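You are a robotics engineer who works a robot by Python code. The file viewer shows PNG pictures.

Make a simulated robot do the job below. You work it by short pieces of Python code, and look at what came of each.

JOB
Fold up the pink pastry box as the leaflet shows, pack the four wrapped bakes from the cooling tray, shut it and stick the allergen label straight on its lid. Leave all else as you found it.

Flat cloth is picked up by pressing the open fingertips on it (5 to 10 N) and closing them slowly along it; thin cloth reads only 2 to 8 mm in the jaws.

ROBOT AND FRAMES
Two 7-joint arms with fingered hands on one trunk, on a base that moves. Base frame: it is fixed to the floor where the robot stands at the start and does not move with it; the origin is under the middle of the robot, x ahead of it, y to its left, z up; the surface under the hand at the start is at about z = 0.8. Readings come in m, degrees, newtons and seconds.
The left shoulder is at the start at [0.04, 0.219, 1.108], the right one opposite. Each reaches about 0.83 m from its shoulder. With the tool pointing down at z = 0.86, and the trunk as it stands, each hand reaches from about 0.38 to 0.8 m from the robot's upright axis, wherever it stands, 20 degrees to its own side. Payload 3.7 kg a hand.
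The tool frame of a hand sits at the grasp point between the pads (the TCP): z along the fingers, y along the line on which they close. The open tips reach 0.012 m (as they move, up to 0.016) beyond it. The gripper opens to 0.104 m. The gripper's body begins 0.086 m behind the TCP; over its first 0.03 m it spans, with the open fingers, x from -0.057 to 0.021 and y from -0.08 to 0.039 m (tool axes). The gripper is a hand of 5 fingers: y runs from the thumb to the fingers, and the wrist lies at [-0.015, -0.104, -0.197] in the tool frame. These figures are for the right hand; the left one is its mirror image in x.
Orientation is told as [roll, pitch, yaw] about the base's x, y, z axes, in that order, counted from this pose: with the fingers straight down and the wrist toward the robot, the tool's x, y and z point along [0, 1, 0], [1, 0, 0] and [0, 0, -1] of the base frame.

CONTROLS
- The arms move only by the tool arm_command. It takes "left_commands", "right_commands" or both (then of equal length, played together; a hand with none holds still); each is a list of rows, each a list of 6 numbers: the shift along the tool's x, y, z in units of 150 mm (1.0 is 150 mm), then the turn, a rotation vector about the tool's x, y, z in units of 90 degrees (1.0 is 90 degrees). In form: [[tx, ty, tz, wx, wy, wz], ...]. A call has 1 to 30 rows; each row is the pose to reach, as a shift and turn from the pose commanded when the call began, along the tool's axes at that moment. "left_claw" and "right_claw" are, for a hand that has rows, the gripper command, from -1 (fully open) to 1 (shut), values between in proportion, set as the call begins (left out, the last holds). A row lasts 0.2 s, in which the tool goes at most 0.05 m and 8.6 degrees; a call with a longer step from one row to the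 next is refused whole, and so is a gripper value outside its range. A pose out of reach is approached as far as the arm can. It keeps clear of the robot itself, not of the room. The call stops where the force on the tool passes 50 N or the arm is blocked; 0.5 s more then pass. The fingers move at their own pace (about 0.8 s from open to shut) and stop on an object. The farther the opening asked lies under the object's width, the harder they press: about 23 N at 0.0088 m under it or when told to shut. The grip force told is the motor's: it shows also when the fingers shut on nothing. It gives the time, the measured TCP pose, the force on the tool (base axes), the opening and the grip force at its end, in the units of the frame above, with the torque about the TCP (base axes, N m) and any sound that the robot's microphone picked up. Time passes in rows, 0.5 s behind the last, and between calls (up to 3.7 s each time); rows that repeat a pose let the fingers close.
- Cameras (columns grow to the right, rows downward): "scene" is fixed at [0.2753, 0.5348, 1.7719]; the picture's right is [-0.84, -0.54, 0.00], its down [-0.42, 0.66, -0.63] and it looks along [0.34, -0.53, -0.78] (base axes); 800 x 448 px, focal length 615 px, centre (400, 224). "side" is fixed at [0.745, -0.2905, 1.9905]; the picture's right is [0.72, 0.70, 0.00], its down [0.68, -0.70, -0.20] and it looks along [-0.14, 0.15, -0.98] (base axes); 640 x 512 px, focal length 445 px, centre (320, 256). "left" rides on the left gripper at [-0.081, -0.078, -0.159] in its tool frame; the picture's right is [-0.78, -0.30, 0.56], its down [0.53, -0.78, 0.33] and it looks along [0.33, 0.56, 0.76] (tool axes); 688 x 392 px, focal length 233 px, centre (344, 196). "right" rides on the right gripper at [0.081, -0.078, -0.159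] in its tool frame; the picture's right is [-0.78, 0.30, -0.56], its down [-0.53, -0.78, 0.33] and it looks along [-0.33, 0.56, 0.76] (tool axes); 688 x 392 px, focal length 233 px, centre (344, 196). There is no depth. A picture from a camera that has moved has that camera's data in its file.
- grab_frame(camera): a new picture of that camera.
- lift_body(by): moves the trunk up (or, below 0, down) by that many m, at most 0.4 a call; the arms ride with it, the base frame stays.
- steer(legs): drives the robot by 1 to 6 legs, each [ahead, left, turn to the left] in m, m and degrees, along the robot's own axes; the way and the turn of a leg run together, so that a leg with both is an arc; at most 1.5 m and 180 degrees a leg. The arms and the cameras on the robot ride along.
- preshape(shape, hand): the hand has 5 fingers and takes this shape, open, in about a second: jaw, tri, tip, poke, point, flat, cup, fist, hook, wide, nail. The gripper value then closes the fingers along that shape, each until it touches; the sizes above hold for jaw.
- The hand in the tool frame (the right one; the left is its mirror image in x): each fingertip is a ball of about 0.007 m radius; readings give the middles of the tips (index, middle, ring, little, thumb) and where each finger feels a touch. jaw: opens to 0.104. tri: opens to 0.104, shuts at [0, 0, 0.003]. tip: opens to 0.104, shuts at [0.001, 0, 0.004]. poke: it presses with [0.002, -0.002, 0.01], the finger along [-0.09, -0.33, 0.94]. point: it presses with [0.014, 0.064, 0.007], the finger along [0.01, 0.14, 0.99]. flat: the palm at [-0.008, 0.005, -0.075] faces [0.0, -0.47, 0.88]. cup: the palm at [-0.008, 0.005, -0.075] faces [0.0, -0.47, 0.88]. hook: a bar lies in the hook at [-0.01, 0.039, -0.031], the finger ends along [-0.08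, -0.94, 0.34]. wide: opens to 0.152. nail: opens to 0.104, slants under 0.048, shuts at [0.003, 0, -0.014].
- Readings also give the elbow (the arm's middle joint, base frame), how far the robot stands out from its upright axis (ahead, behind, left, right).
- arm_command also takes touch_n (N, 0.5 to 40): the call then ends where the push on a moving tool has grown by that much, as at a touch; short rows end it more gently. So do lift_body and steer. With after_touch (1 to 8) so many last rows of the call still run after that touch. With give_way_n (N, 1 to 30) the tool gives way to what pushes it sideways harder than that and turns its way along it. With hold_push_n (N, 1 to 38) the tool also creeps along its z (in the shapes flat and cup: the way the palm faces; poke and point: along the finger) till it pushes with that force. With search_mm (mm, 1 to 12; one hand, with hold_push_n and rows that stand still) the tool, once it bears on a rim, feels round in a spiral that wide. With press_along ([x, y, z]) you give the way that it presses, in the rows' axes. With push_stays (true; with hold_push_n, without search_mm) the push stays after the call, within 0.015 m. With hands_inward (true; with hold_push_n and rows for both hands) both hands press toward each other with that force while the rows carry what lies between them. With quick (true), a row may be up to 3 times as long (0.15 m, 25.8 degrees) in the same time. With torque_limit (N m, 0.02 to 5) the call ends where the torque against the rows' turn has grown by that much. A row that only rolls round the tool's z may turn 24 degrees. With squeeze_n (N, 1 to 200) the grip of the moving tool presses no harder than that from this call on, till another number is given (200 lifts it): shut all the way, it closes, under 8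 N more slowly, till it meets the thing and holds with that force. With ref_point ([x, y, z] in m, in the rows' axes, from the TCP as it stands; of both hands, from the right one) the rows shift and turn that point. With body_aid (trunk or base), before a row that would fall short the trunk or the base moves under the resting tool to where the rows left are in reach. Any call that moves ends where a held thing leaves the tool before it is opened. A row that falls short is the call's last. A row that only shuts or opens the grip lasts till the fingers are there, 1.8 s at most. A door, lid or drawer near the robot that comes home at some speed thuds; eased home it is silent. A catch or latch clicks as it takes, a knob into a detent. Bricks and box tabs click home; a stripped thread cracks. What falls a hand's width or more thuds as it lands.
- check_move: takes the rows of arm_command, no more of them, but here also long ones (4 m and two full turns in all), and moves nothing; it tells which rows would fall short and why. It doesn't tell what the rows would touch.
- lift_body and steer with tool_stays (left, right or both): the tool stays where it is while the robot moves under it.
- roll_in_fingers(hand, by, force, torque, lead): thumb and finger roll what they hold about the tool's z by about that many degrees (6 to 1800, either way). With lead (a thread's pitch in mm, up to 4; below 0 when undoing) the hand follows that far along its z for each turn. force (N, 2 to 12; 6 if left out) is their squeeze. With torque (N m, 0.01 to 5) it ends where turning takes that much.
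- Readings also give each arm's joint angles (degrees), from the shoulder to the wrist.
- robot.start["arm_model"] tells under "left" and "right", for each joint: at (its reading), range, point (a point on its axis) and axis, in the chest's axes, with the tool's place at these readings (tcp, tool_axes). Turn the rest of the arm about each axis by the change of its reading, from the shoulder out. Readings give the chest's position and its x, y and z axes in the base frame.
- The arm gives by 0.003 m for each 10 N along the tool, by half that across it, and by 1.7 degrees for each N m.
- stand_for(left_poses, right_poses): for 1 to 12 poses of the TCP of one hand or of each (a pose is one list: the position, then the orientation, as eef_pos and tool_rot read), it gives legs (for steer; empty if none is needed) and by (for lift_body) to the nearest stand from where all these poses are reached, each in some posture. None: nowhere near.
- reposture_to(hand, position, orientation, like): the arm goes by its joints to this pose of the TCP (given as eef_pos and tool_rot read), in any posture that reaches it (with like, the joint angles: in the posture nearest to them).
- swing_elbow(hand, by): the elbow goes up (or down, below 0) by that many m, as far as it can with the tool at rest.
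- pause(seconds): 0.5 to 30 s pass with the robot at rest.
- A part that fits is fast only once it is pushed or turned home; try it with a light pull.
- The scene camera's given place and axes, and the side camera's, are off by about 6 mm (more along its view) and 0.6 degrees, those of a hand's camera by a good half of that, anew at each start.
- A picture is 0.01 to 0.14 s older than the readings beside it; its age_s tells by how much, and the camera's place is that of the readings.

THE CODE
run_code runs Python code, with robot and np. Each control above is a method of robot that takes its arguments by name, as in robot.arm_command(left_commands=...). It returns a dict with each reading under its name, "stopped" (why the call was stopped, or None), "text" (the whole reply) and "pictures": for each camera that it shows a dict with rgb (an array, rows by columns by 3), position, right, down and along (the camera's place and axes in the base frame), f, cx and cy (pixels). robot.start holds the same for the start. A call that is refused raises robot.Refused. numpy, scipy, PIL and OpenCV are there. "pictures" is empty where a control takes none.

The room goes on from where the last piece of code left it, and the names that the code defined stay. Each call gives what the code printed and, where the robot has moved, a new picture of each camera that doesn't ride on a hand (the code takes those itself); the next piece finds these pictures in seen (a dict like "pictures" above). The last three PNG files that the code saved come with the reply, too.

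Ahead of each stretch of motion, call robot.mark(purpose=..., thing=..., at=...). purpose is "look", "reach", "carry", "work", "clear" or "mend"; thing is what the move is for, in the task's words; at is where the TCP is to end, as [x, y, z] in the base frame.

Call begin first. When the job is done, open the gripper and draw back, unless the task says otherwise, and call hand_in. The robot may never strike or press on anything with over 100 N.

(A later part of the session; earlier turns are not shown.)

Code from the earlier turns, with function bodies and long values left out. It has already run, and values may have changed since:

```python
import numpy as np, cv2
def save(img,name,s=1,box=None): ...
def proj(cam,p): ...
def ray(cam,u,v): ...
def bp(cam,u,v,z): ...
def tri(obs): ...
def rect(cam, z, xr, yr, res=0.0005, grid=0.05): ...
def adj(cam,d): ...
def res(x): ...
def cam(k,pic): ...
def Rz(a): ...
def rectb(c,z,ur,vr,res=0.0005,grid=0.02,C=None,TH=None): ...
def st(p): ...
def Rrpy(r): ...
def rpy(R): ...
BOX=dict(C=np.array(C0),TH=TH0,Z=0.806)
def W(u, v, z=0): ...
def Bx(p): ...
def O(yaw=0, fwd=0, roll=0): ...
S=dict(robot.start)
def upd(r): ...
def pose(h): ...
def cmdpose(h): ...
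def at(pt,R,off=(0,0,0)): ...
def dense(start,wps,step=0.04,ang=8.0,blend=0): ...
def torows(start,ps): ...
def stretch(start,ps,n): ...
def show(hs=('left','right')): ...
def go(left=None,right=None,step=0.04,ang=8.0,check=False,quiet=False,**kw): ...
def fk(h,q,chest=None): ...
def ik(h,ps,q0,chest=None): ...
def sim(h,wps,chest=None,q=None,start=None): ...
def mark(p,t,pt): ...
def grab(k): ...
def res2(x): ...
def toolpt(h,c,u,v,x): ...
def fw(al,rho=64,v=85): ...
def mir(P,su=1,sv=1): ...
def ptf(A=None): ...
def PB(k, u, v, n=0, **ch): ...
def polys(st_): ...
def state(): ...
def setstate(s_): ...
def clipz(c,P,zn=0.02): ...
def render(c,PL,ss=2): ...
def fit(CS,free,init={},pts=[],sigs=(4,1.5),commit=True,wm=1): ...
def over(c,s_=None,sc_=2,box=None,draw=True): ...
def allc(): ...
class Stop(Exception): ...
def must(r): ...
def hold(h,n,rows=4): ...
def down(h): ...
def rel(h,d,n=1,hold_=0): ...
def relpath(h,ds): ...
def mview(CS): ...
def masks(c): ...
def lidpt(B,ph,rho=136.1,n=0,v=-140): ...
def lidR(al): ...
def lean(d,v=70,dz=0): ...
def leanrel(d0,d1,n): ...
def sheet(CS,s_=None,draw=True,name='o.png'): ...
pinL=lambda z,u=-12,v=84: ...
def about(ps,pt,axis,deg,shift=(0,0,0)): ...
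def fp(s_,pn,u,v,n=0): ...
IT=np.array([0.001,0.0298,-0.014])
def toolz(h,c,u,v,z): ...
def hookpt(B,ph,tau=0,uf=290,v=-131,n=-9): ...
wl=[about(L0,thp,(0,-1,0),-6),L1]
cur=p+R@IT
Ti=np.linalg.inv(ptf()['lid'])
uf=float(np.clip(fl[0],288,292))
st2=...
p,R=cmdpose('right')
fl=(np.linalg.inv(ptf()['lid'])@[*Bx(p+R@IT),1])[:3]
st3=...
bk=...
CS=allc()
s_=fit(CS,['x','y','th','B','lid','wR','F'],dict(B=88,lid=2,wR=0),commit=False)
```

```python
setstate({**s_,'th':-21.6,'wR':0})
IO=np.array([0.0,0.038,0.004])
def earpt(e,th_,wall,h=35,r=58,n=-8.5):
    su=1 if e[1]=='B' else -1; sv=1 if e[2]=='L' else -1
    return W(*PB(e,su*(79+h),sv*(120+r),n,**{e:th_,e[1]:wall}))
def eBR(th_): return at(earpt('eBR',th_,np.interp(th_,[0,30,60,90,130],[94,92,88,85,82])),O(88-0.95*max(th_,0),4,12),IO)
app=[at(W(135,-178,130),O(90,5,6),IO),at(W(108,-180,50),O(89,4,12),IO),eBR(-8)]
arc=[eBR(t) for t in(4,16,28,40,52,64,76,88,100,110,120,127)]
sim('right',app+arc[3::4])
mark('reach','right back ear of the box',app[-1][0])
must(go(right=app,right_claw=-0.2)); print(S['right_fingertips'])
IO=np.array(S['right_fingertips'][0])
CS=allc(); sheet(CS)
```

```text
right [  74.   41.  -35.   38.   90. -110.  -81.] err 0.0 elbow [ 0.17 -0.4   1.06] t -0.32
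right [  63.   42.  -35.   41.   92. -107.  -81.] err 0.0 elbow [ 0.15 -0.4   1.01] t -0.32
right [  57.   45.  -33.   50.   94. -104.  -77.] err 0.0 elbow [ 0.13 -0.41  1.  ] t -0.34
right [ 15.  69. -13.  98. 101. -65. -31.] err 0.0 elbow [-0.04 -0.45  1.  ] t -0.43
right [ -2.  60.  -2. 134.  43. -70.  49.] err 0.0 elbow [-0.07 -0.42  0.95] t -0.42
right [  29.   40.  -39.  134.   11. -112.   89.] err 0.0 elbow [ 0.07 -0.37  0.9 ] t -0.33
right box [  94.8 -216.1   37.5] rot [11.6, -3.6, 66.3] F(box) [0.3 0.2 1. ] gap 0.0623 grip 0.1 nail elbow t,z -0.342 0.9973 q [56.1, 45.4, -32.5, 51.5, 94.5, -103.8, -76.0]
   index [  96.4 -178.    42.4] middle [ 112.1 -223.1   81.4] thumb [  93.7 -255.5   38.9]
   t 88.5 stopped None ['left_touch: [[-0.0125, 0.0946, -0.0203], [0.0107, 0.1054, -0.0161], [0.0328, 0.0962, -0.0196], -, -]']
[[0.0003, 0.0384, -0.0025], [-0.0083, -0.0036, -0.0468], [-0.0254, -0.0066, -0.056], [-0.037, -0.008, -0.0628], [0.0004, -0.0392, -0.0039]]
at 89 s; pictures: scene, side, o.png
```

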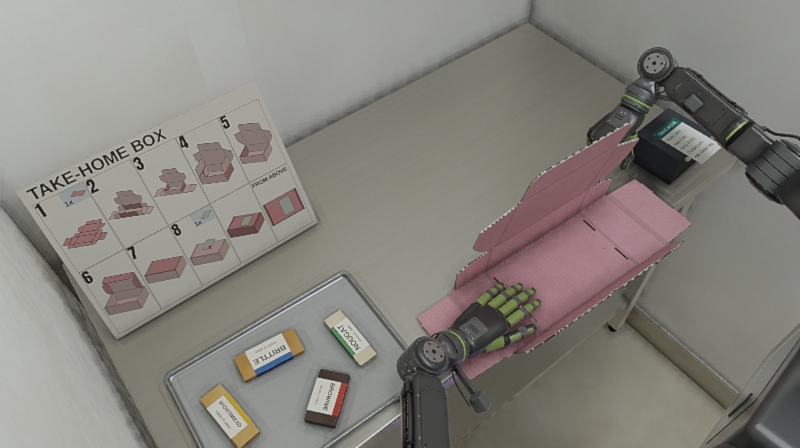

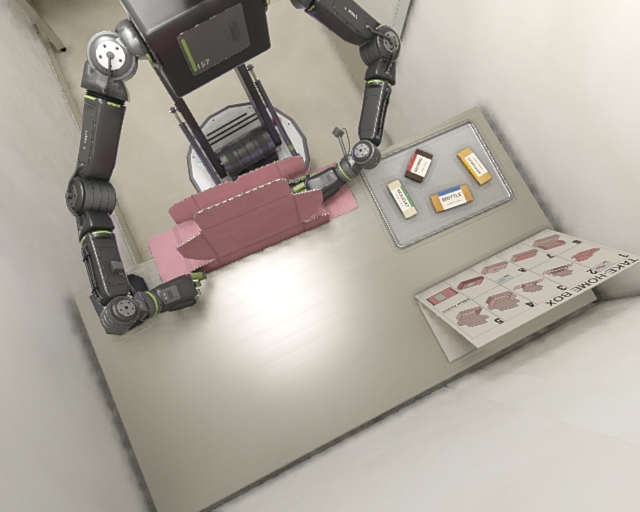

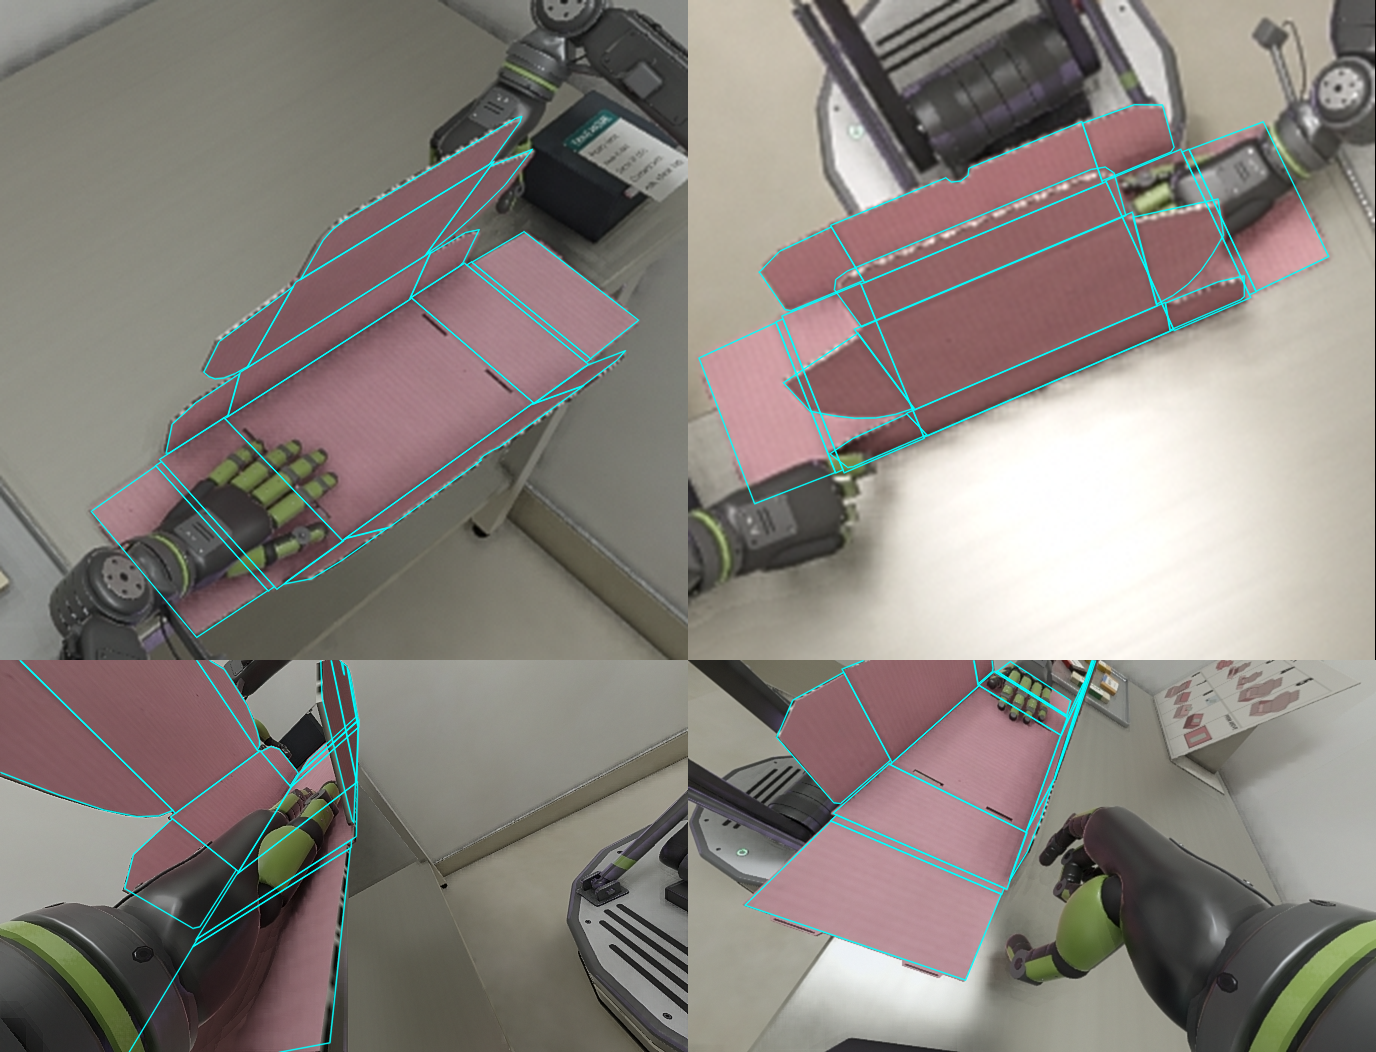

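```python
def eBR(th_,w=None): return at(earpt('eBR',th_,np.interp(th_,[0,30,60,90,130],[94,92,88,85,82]) if w is None else w,h=38),O(88-0.86*max(th_,0),4,13),IO)
arc=[eBR(t) for t in(1,10,19,28,37,46,55,64,73,82,91,100,109,118,127)]
mark('work','fold in the right back ear',arc[-1][0])
r=go(right=arc+arc[-1:],step=0.03)
CS=allc(); s_=fit(CS,['B','lid','eBR'],dict(B=85,eBR=127),commit=False); sheet(CS,s_)
```

```text
right box [ -3.8 -75.3  40.7] rot [13.3, -4.2, -42.8] F(box) [-0.1 -1.3 -0.6] gap 0.0629 grip 0.0 nail elbow t,z -0.351 0.8944 q [21.5, 44.2, -31.4, 136.9, 16.0, -100.4, 79.3]
   index [ 31.6 -89.3  46. ] middle [-16.9 -90.4  84. ] thumb [-40.7 -61.5  41.7]
   t 92.2 stopped None ['left_touch: [[-0.0121, 0.0955, -0.0212], [0.0109, 0.1051, -0.015], [0.033, 0.0965, -0.0202], -, [-0.0418, 0.0519, -0.0411]]', 'right_touch: [[0.0078, 0.0499, -0.014], -, -, -, -]']
{'B': 87.1, 'lid': 6.9, 'eBR': 124.1}
at 92 s; pictures: scene, side, o.png
```

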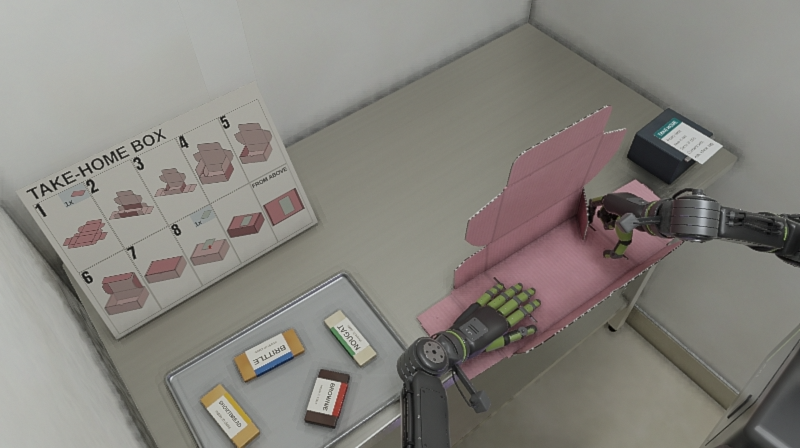

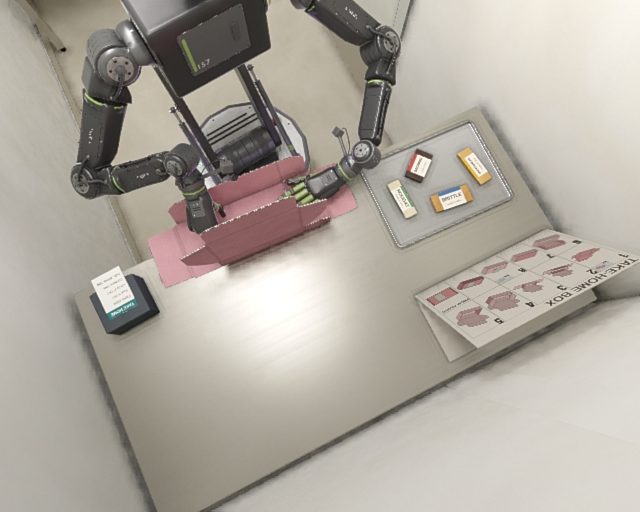

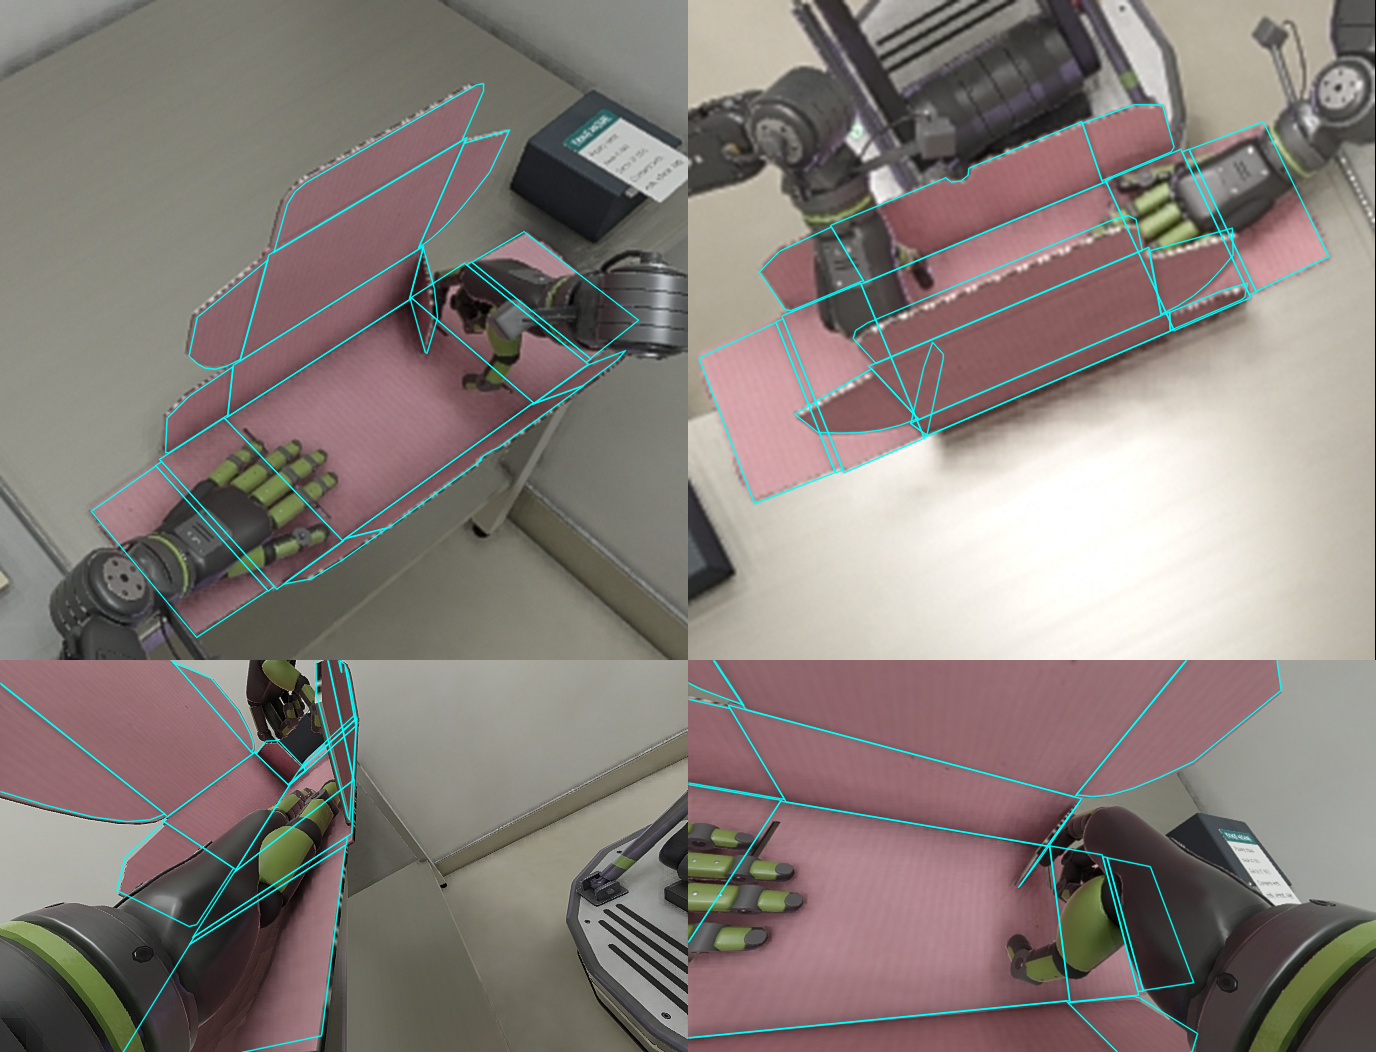

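```python
setstate(s_)
bk=[eBR(t,w) for t,w in((118,82),(109,82),(100,82),(91,82),(82,83),(73,84),(64,85))]
mark('clear','right back ear of the box',bk[-1][0])
r=go(right=bk,step=0.03)
CS=allc(); s_=fit(CS,['B','lid','eBR'],dict(eBR=85),commit=False); sheet(CS,s_)
```

```text
right box [   0.  -174.    36.4] rot [13.2, -3.8, 11.0] F(box) [-0.2  0.1 -0.1] gap 0.0629 grip 0.0 nail elbow t,z -0.46 1.0632 q [2.1, 82.8, -14.1, 115.3, 91.4, -41.4, 0.3]
   index [  32.3 -153.7   41.4] middle [   4.7 -193.3   79.7] thumb [ -32.9 -195.7   37.7]
   t 94.2 stopped None ['left_touch: [[-0.012, 0.0939, -0.0216], [0.0105, 0.1044, -0.0155], [0.0333, 0.0945, -0.0202], -, -]']
{'B': 85.3, 'lid': 7.5, 'eBR': 83.9}
at 94 s; pictures: scene, side, o.png
```

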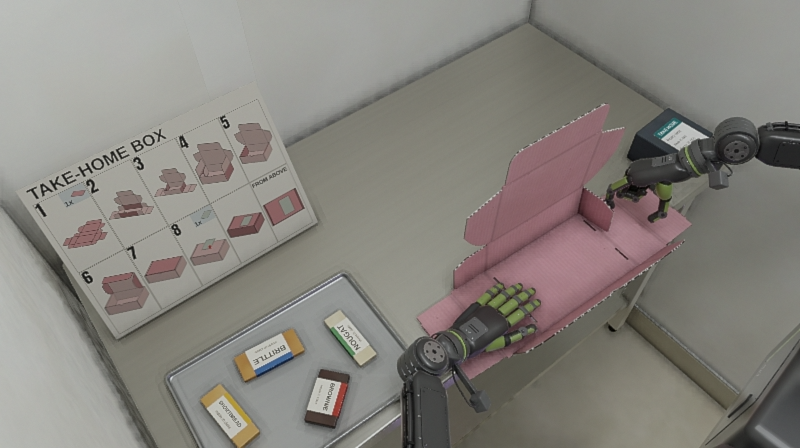

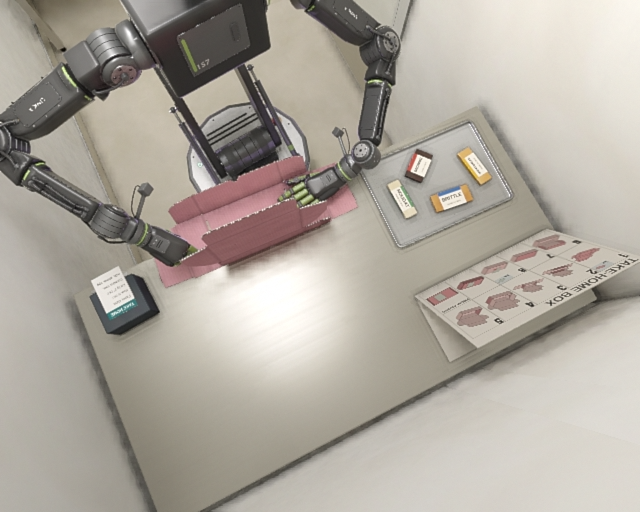

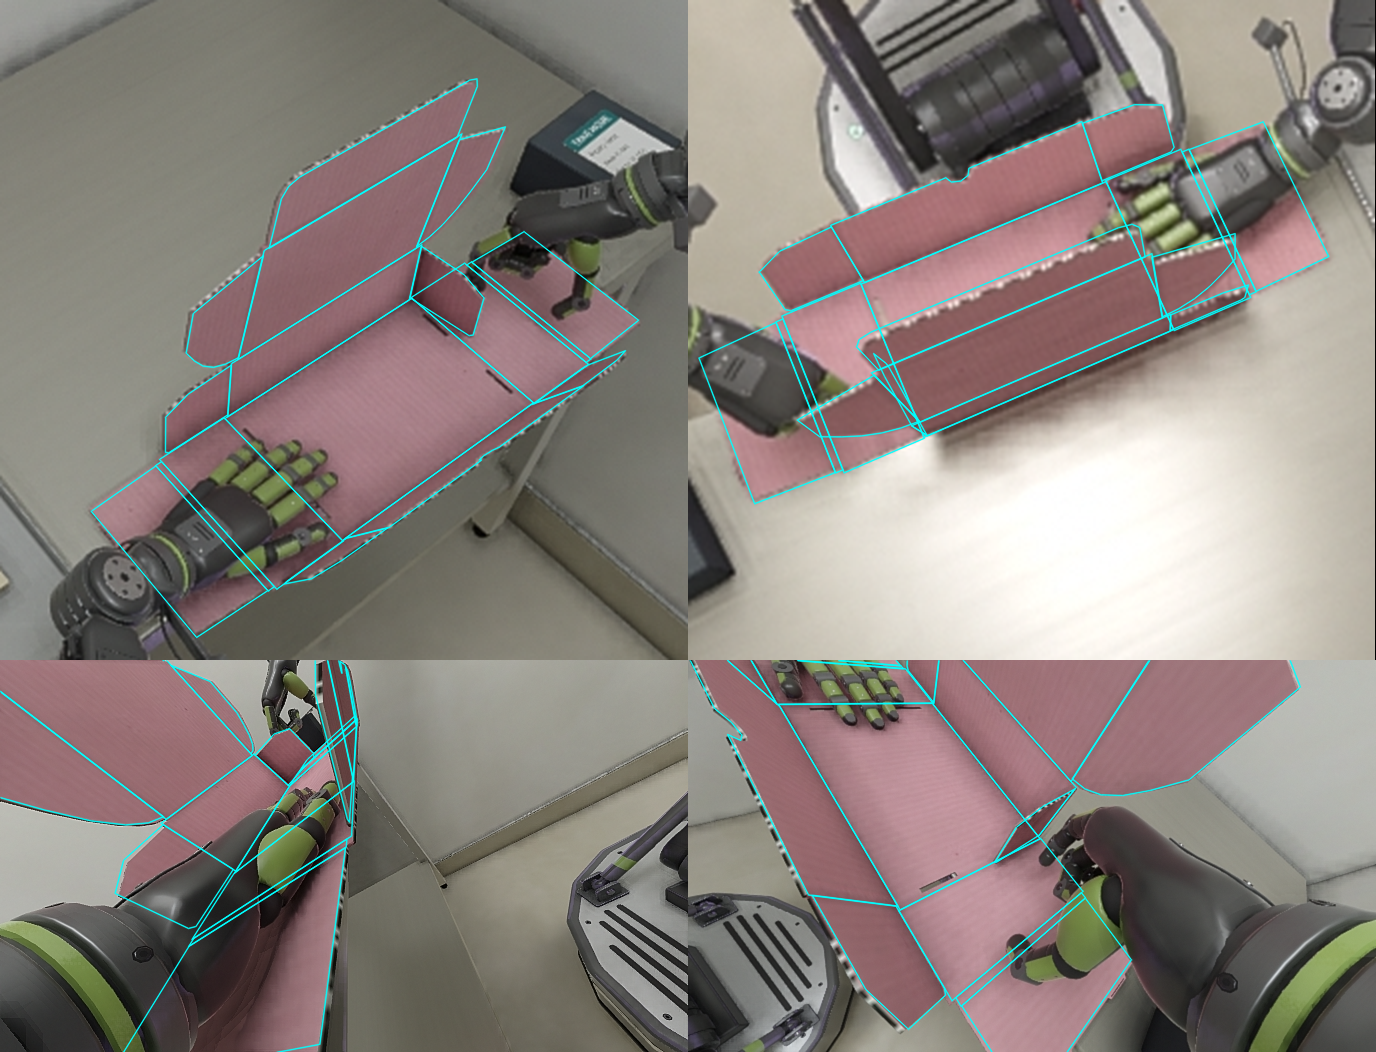

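```python
setstate(s_)
TO=np.array(S['right_fingertips'][4])
def fwR(al,rho=63,v=-55): return at(W(*PB('F',-79-rho,v,-9.5,F=al)),O(np.interp(al,[55,135],[60,52]),8),TO)
app=[at(W(-45,-180,100),O(40,6,6),TO),at(W(-105,-90,100),O(56,8),TO),at(W(-122,-58,78),O(60,8),TO),fwR(59)]
arc=[fwR(t) for t in(70,82,94,106,116,125,132,136)]
go(right=app+arc,check=True); sim('right',app+arc[-1:])
mark('reach','pink pastry box front wall',app[-1][0])
must(go(right=app))
mark('mend','fold up the front wall again',arc[-1][0])
r=go(right=arc+arc[-1:]*2,step=0.025); print(S.get('right_mean force'))
CS=allc(); s_=fit(CS,['x','y','th','F','eFL','eFR'],dict(F=134),commit=False); sheet(CS,s_)
```

```text
16 rows: every row is in reach
right fingertips at the last pose, as now bent (base frame): [[0.392, -0.169, 0.863], [0.356, -0.201, 0.901], [0.36, -0.217, 0.909], [0.365, -0.229, 0.915], [0.326, -0.208, 0.853]]
right [  6.  93. -13. 124.  94. -40.   1.] err 0.0 elbow [-0.07 -0.46  1.12] t -0.46
right [ 19.  75. -20. 141.  75. -57.   9.] err 0.0 elbow [-0.04 -0.46  1.03] t -0.44
right [ 24.  66. -28. 141.  69. -61.   8.] err 8.9 elbow [-0.02 -0.45  0.99] t -0.42
right [ 19.  65. -30. 141.  61. -58.   9.] err 1.7 elbow [-0.02 -0.44  0.98] t -0.42
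right [ 28.  56. -32. 128.  60. -63.   8.] err 0.0 elbow [ 0.02 -0.43  0.95] t -0.39
right box [-97.  -20.6  51.9] rot [0.2, -7.9, 38.2] F(box) [ 0.3 -0.3  0.4] gap 0.0629 grip 0.1 nail elbow t,z -0.414 0.9611 q [16.7, 62.3, -27.1, 141.0, 61.2, -60.8, 7.8]
   index [-78.3  12.2  59.7] middle [-94.7 -33.5  97.7] thumb [-117.1  -54.4   50.4]
   t 96.3 stopped None ['left_touch: [[-0.0118, 0.0943, -0.0207], [0.0104, 0.1035, -0.0161], [0.0337, 0.0964, -0.0195], -, -]']
right box [-16.8 -25.5  53.9] rot [-0.1, -7.8, 30.2] F(box) [-4.6  0.1  3.1] gap 0.0629 grip 0.1 nail elbow t,z -0.389 0.9457 q [26.3, 55.0, -29.5, 128.5, 59.7, -65.5, 8.0]
   index [ 6.2  4.3 61.6] middle [-16.5 -38.4  99.8] thumb [-41.5 -56.2  52.4]
   t 98.8 stopped None ['left_touch: [[-0.0124, 0.0937, -0.0206], [0.011, 0.1047, -0.0157], [0.0325, 0.0957, -0.02], -, [-0.0465, 0.0614, -0.0471]]', 'right_touch: [-, -, -, -, [-0.004, -0.0403, 0.006]]']
[-4.74, 0.97, 3.07]
{'x': 388.4, 'y': -169.1, 'th': -19.4, 'F': 128.2, 'eFL': 0.0, 'eFR': -0.3}
at 99 s; pictures: scene, side, o.png
```

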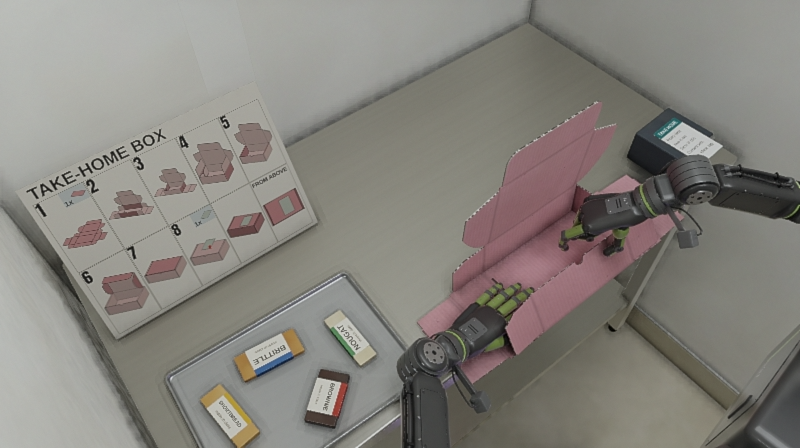

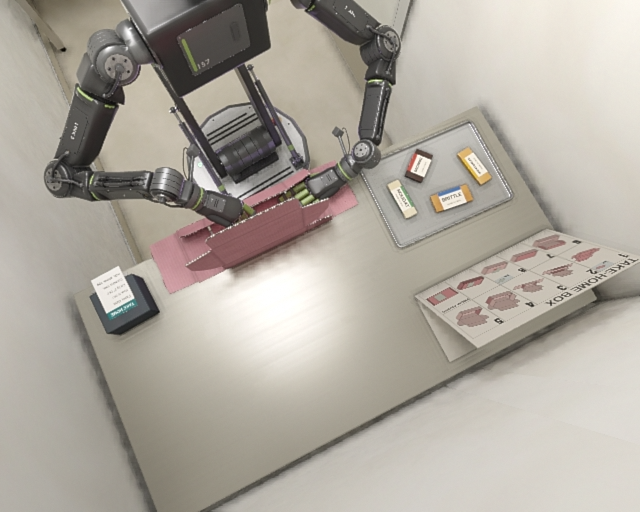

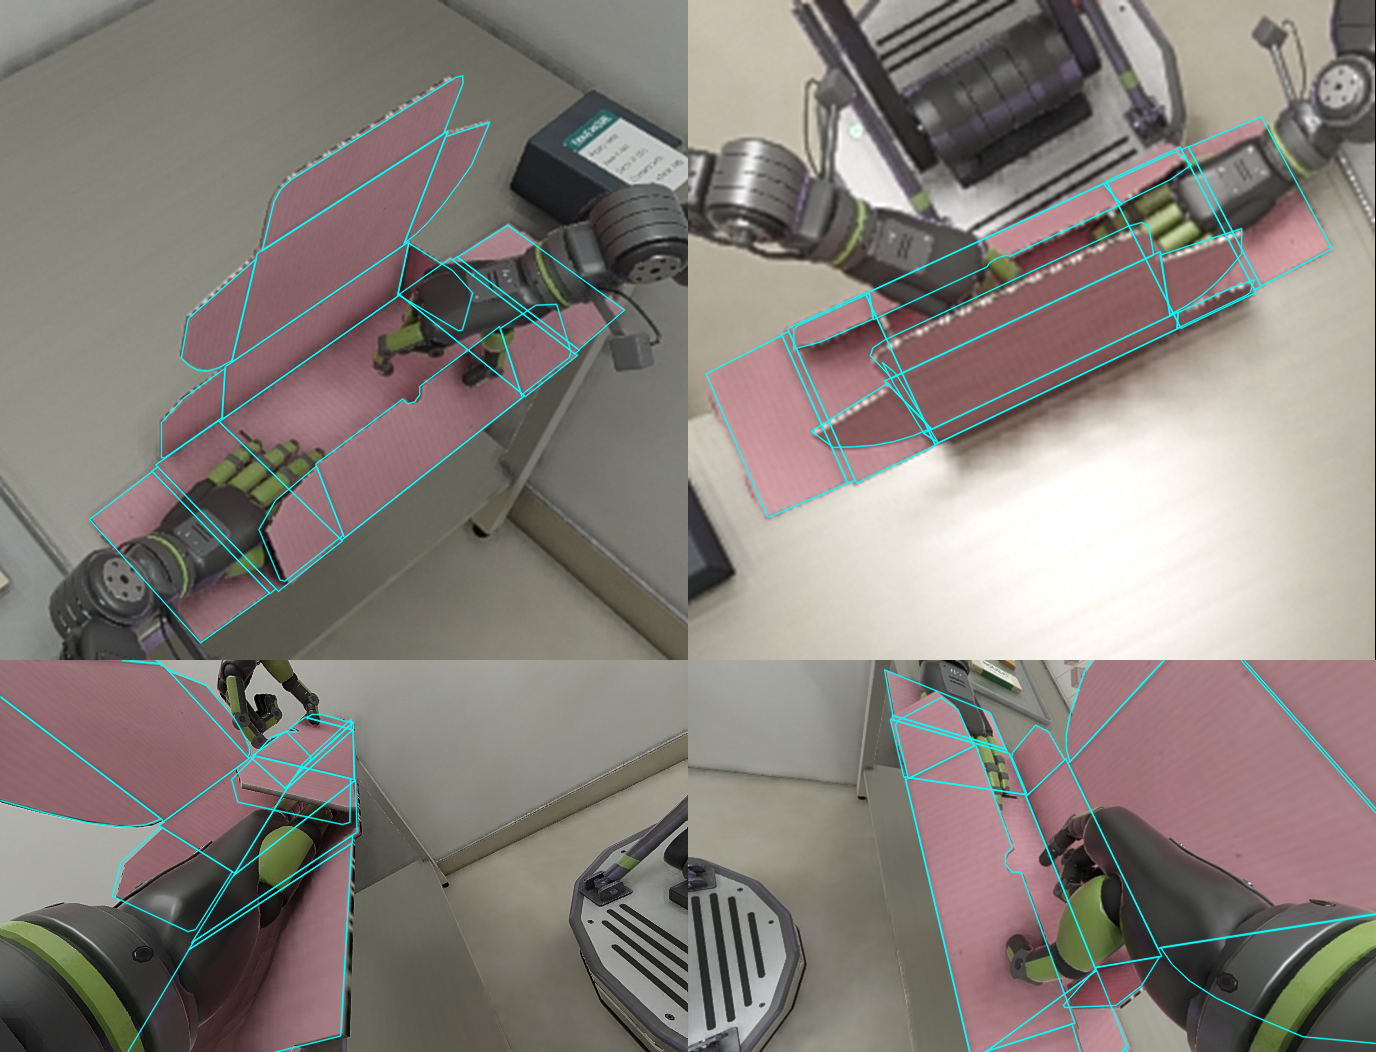

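```python
setstate({**s_,'eFR':0})
p,R=cmdpose('right'); fl=(np.linalg.inv(ptf()['F'])@[*Bx(p+R@TO),1])[:3]; print(fl)
rho=-79-fl[0]
arc=[fwR(t,rho-1,fl[1]) for t in(132,136,136)]
mark('mend','fold up the front wall again',arc[-1][0])
r=go(right=arc,step=0.025); print(S.get('right_mean force'))
CS=allc(); s_=fit(CS,['x','y','th','F','eFL'],dict(F=134))
bk=[fwR(t,63,-60) for t in(126,115,104,93,82,72)]
mark('clear','pink pastry box front wall',bk[-1][0])
r=go(right=bk,step=0.025)
CS=allc(); s_=fit(CS,['x','y','th','F','eFL','B','lid'],dict(F=88,eFL=0)); sheet(CS)
```

```text
[-138.28987307  -57.76968168   -7.85836494]
right box [-20.4 -27.2  50. ] rot [-0.1, -7.8, 32.5] F(box) [-5.5 -2.7  3.3] gap 0.0629 grip 0.1 nail elbow t,z -0.388 0.9447 q [26.9, 54.7, -30.1, 126.6, 61.9, -64.4, 4.2]
   index [ 2.6  2.6 57.7] middle [-20.1 -40.1  95.9] thumb [-45.1 -58.   48.5]
   t 99.9 stopped None ['left_touch: [[-0.0118, 0.0951, -0.0209], [0.0108, 0.1035, -0.0158], [0.0315, 0.0954, -0.02], -, [-0.0466, 0.0615, -0.0472]]', 'right_touch: [-, -, -, -, [-0.0036, -0.0402, 0.0048]]']
[-4.74, 0.97, 3.07]
{'x': 388.8, 'y': -169.0, 'th': -19.2, 'F': 133.9, 'eFL': 0.0}
right box [-86.1 -27.   58.3] rot [0.3, -8.1, 39.3] F(box) [-0.4  0.6  0.7] gap 0.0629 grip 0.1 nail elbow t,z -0.419 0.9725 q [19.5, 62.8, -26.7, 137.6, 66.6, -60.3, 3.5]
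   index [-66.7   5.3  66.2] middle [-84.1 -40.1 104.1] thumb [-107.   -60.3   56.6]
   t 101.7 stopped None ['left_touch: [[-0.0107, 0.0938, -0.0202], [0.0107, 0.1035, -0.0147], [0.0333, 0.095, -0.0194], -, -]']
{'x': 389.1, 'y': -171.5, 'th': -19.1, 'F': 91.9, 'eFL': -3.4, 'B': 85.7, 'lid': 6.8}
at 102 s; pictures: scene, side, o.png
```

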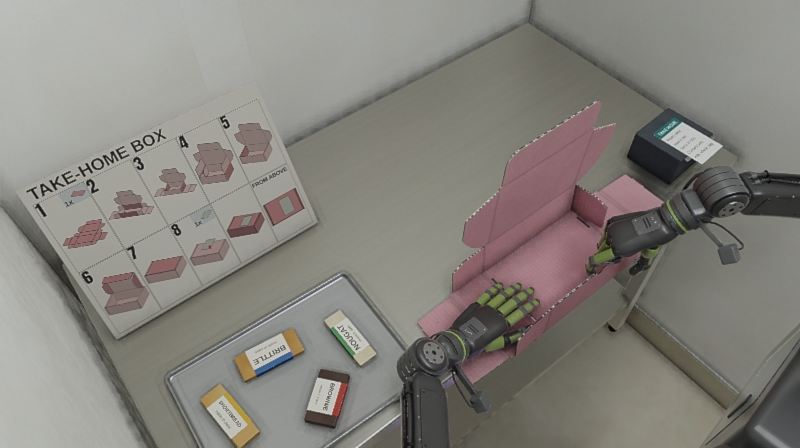

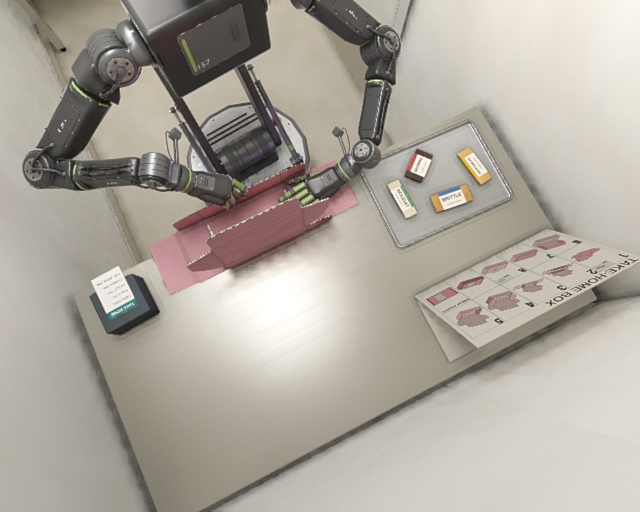

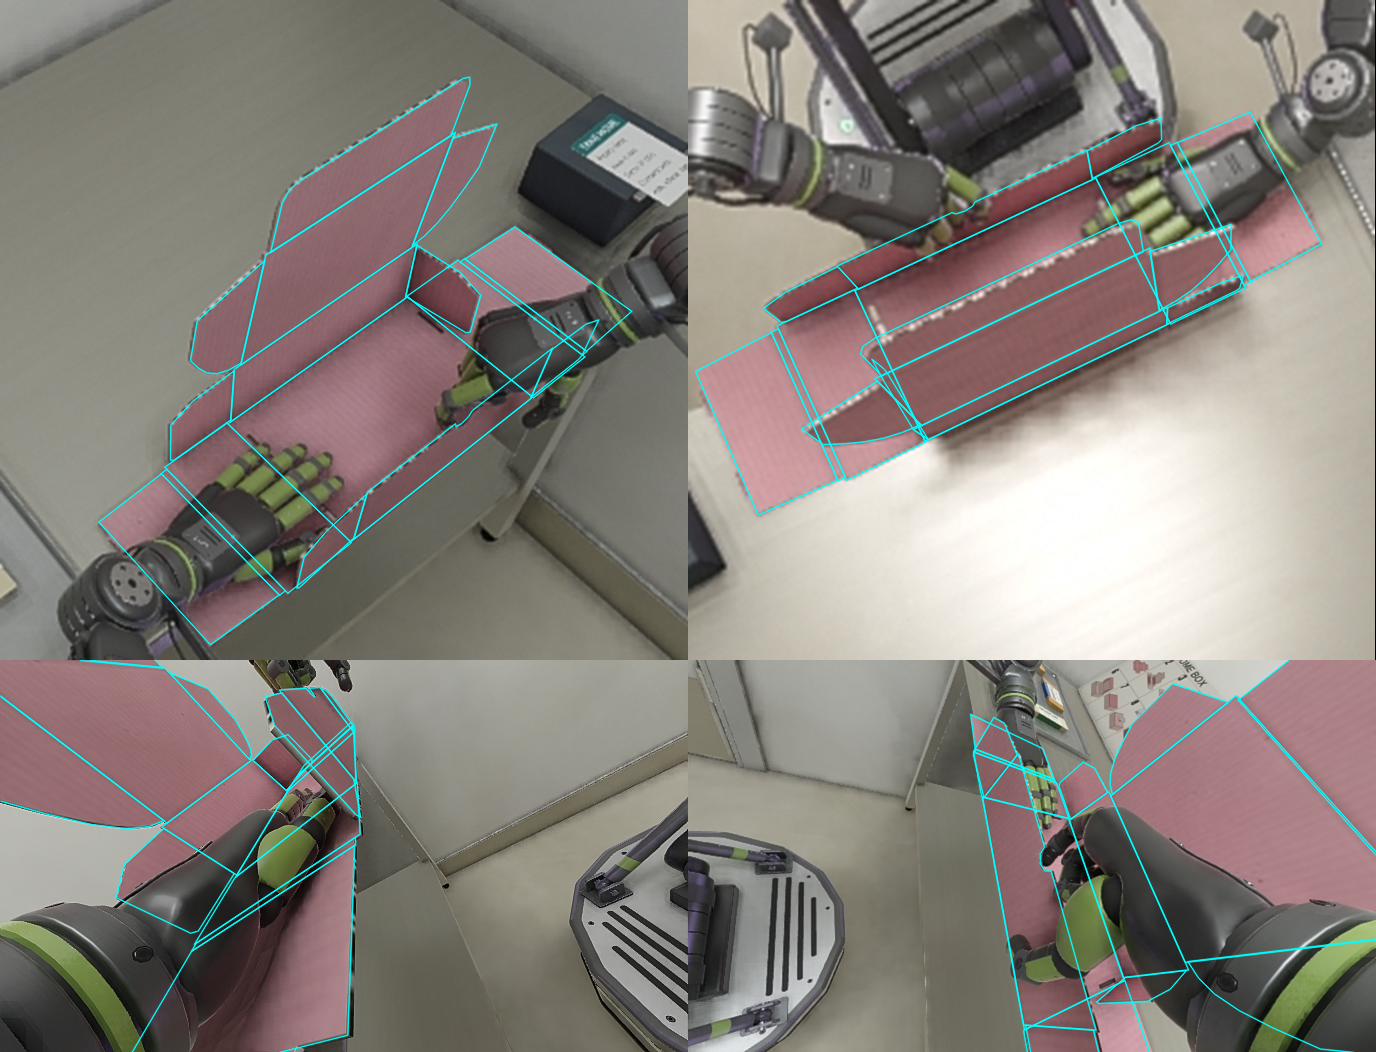

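```python
BOX.update(C=np.array([0.3889,-0.1700]),TH=np.radians(-19.2))
def eFR(th_,w=None): return at(earpt('eFR',th_,np.interp(th_,[0,60,130],[92,91,89]) if w is None else w,h=49,r=53,n=-9),O(np.interp(th_,[0,45,90,130],[45,68,90,108]),11),TO)
app=[at(W(-103,-110,56),O(50,10),TO),eFR(-10)]
arc=[eFR(t) for t in(3,17,31,45,59,73,87,100,112,121,128)]
go(right=app+arc,check=True); sim('right',app+arc[3::4]+arc[-1:])
mark('reach','right front ear of the box',app[-1][0])
must(go(right=app,quiet=True))
mark('work','fold in the right front ear',arc[-1][0])
r=go(right=arc+arc[-1:],step=0.025)
CS=allc(); s_=fit(CS,['F','eFR'],dict(eFR=126),commit=False); sheet(CS,s_)
```

```text
15 rows: every row is in reach
right fingertips at the last pose, as now bent (base frame): [[0.33, -0.173, 0.865], [0.337, -0.223, 0.9], [0.353, -0.228, 0.909], [0.365, -0.231, 0.914], [0.328, -0.249, 0.851]]
right [  9.  82. -24. 137.  68. -39.   9.] err 0.0 elbow [-0.07 -0.46  1.06] t -0.46
right [-25.  64.  21. 132.  77. -53. -11.] err 0.0 elbow [-0.12 -0.42  0.98] t -0.44
right [  6.  61.  -3. 115.  95. -68. -41.] err 0.0 elbow [-0.05 -0.43  0.96] t -0.42
right [ 28.  49. -18. 103. 100. -88. -58.] err 0.0 elbow [ 0.04 -0.41  0.93] t -0.37
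right [ 33.  45. -23. 101. 101. -95. -63.] err 0.0 elbow [ 0.07 -0.4   0.93] t -0.35
right box [-43.3 -55.7  53.3] rot [0.1, -11.0, 87.5] F(box) [-0.1 -0.9 -0.5] gap 0.0629 grip 0.1 nail elbow t,z -0.305 1.2548 q [-51.7, 144.5, 11.1, 102.2, 15.5, 49.2, 51.1]
   index [-54.3 -20.2  63.1] middle [-31.7 -65.3  98.5] thumb [-31.2 -92.   50.2]
   t 106.0 stopped None ['left_touch: [[-0.0122, 0.094, -0.0211], [0.0108, 0.104, -0.0165], [0.0324, 0.096, -0.0195], -, -]', 'right_touch: [-, -, -, -, [0.0023, -0.0321, -0.0029]]']
{'F': 92.4, 'eFR': 126.0}
at 106 s; pictures: scene, side, o.png
```

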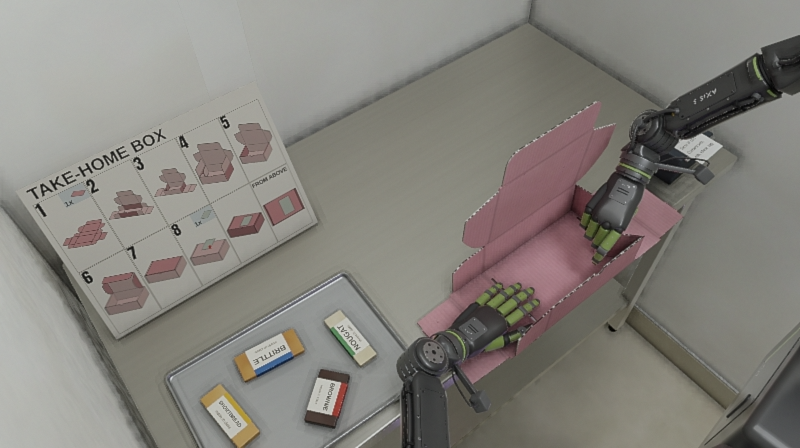

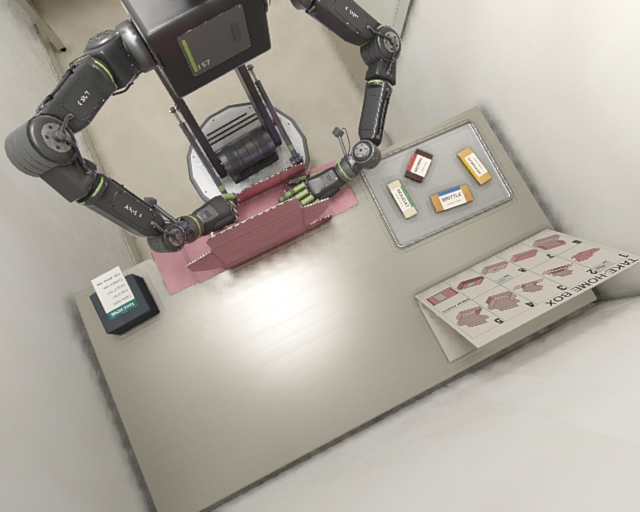

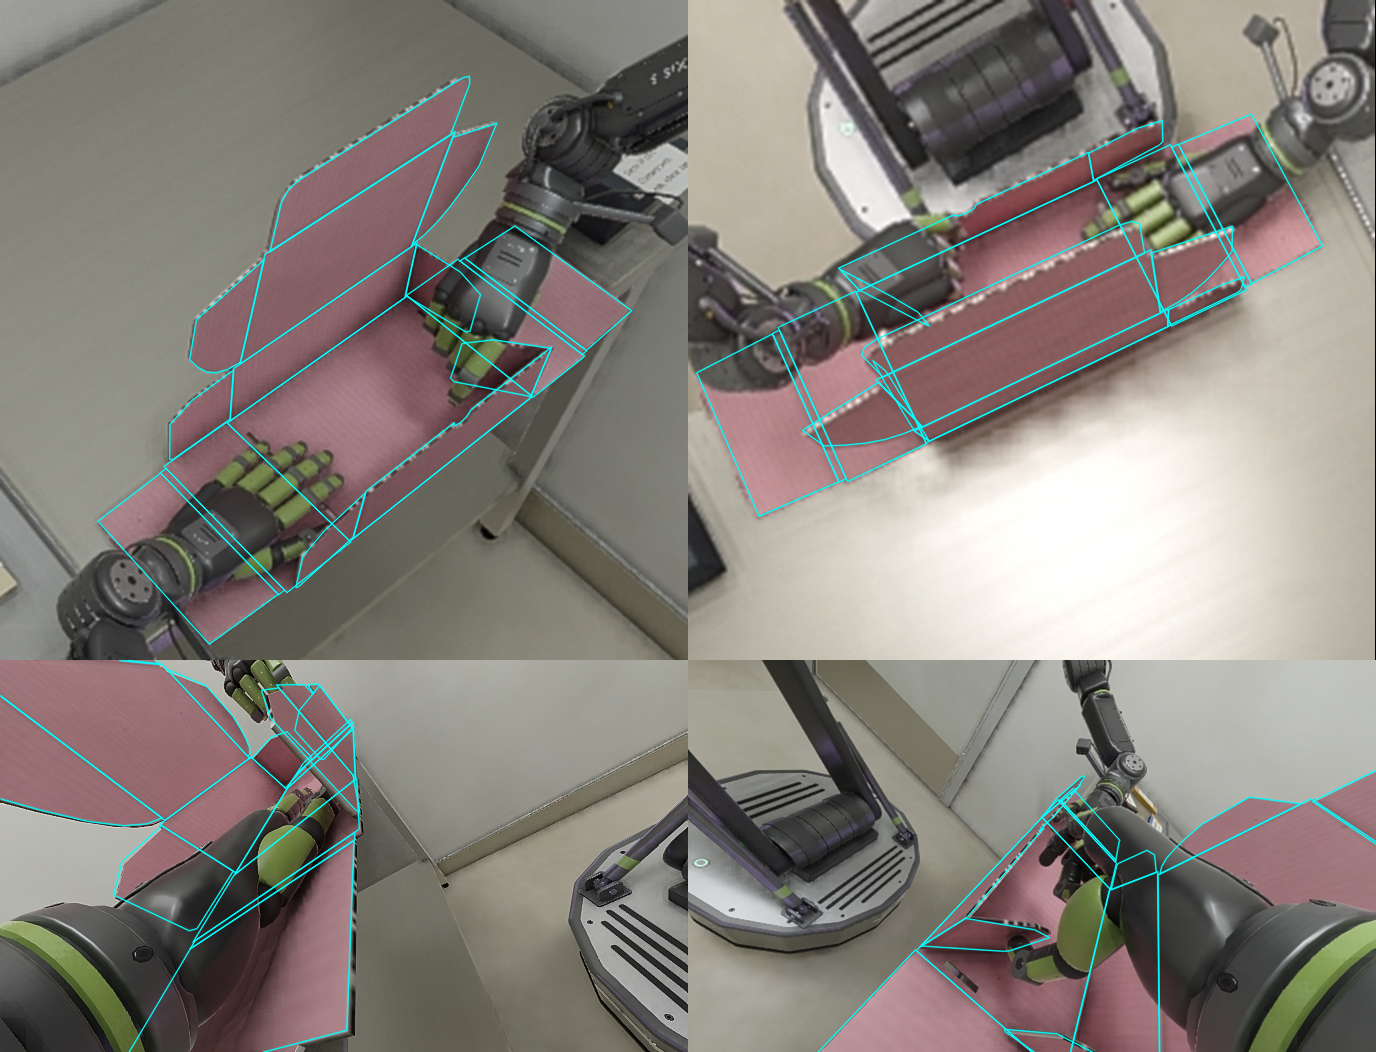

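```python
setstate(s_)
bk=[eFR(t,90) for t in(118,107,96,85,74,64)]
up=[at(W(-32,-158,95),O(74,11),TO)]
mark('clear','right front ear of the box',up[-1][0])
r=go(right=bk+up,step=0.025)
CS=allc(); s_=fit(CS,['x','y','th','F','eFR','eBR','B'],dict(eFR=85),commit=False); sheet(CS,s_)
```

```text
right box [ -22.6 -120.3   98.7] rot [0.2, -11.2, 54.7] F(box) [-0.2  0.3  0. ] gap 0.0629 grip 0.1 nail elbow t,z -0.377 1.2755 q [-30.9, 130.4, -1.9, 112.3, 14.9, 33.0, 69.0]
   index [-12.6 -84.5 108.6] middle [ -18.  -134.8  143.9] thumb [ -33.2 -158.    94.9]
   t 108.0 stopped None ['left_touch: [[-0.0118, 0.0947, -0.0208], [0.0107, 0.1049, -0.0156], [0.0333, 0.0954, -0.0201], -, -]']
{'x': 389.6, 'y': -169.3, 'th': -19.1, 'F': 91.5, 'eFR': 85.0, 'eBR': 80.5, 'B': 85.0}
at 108 s; pictures: scene, side, o.png
```

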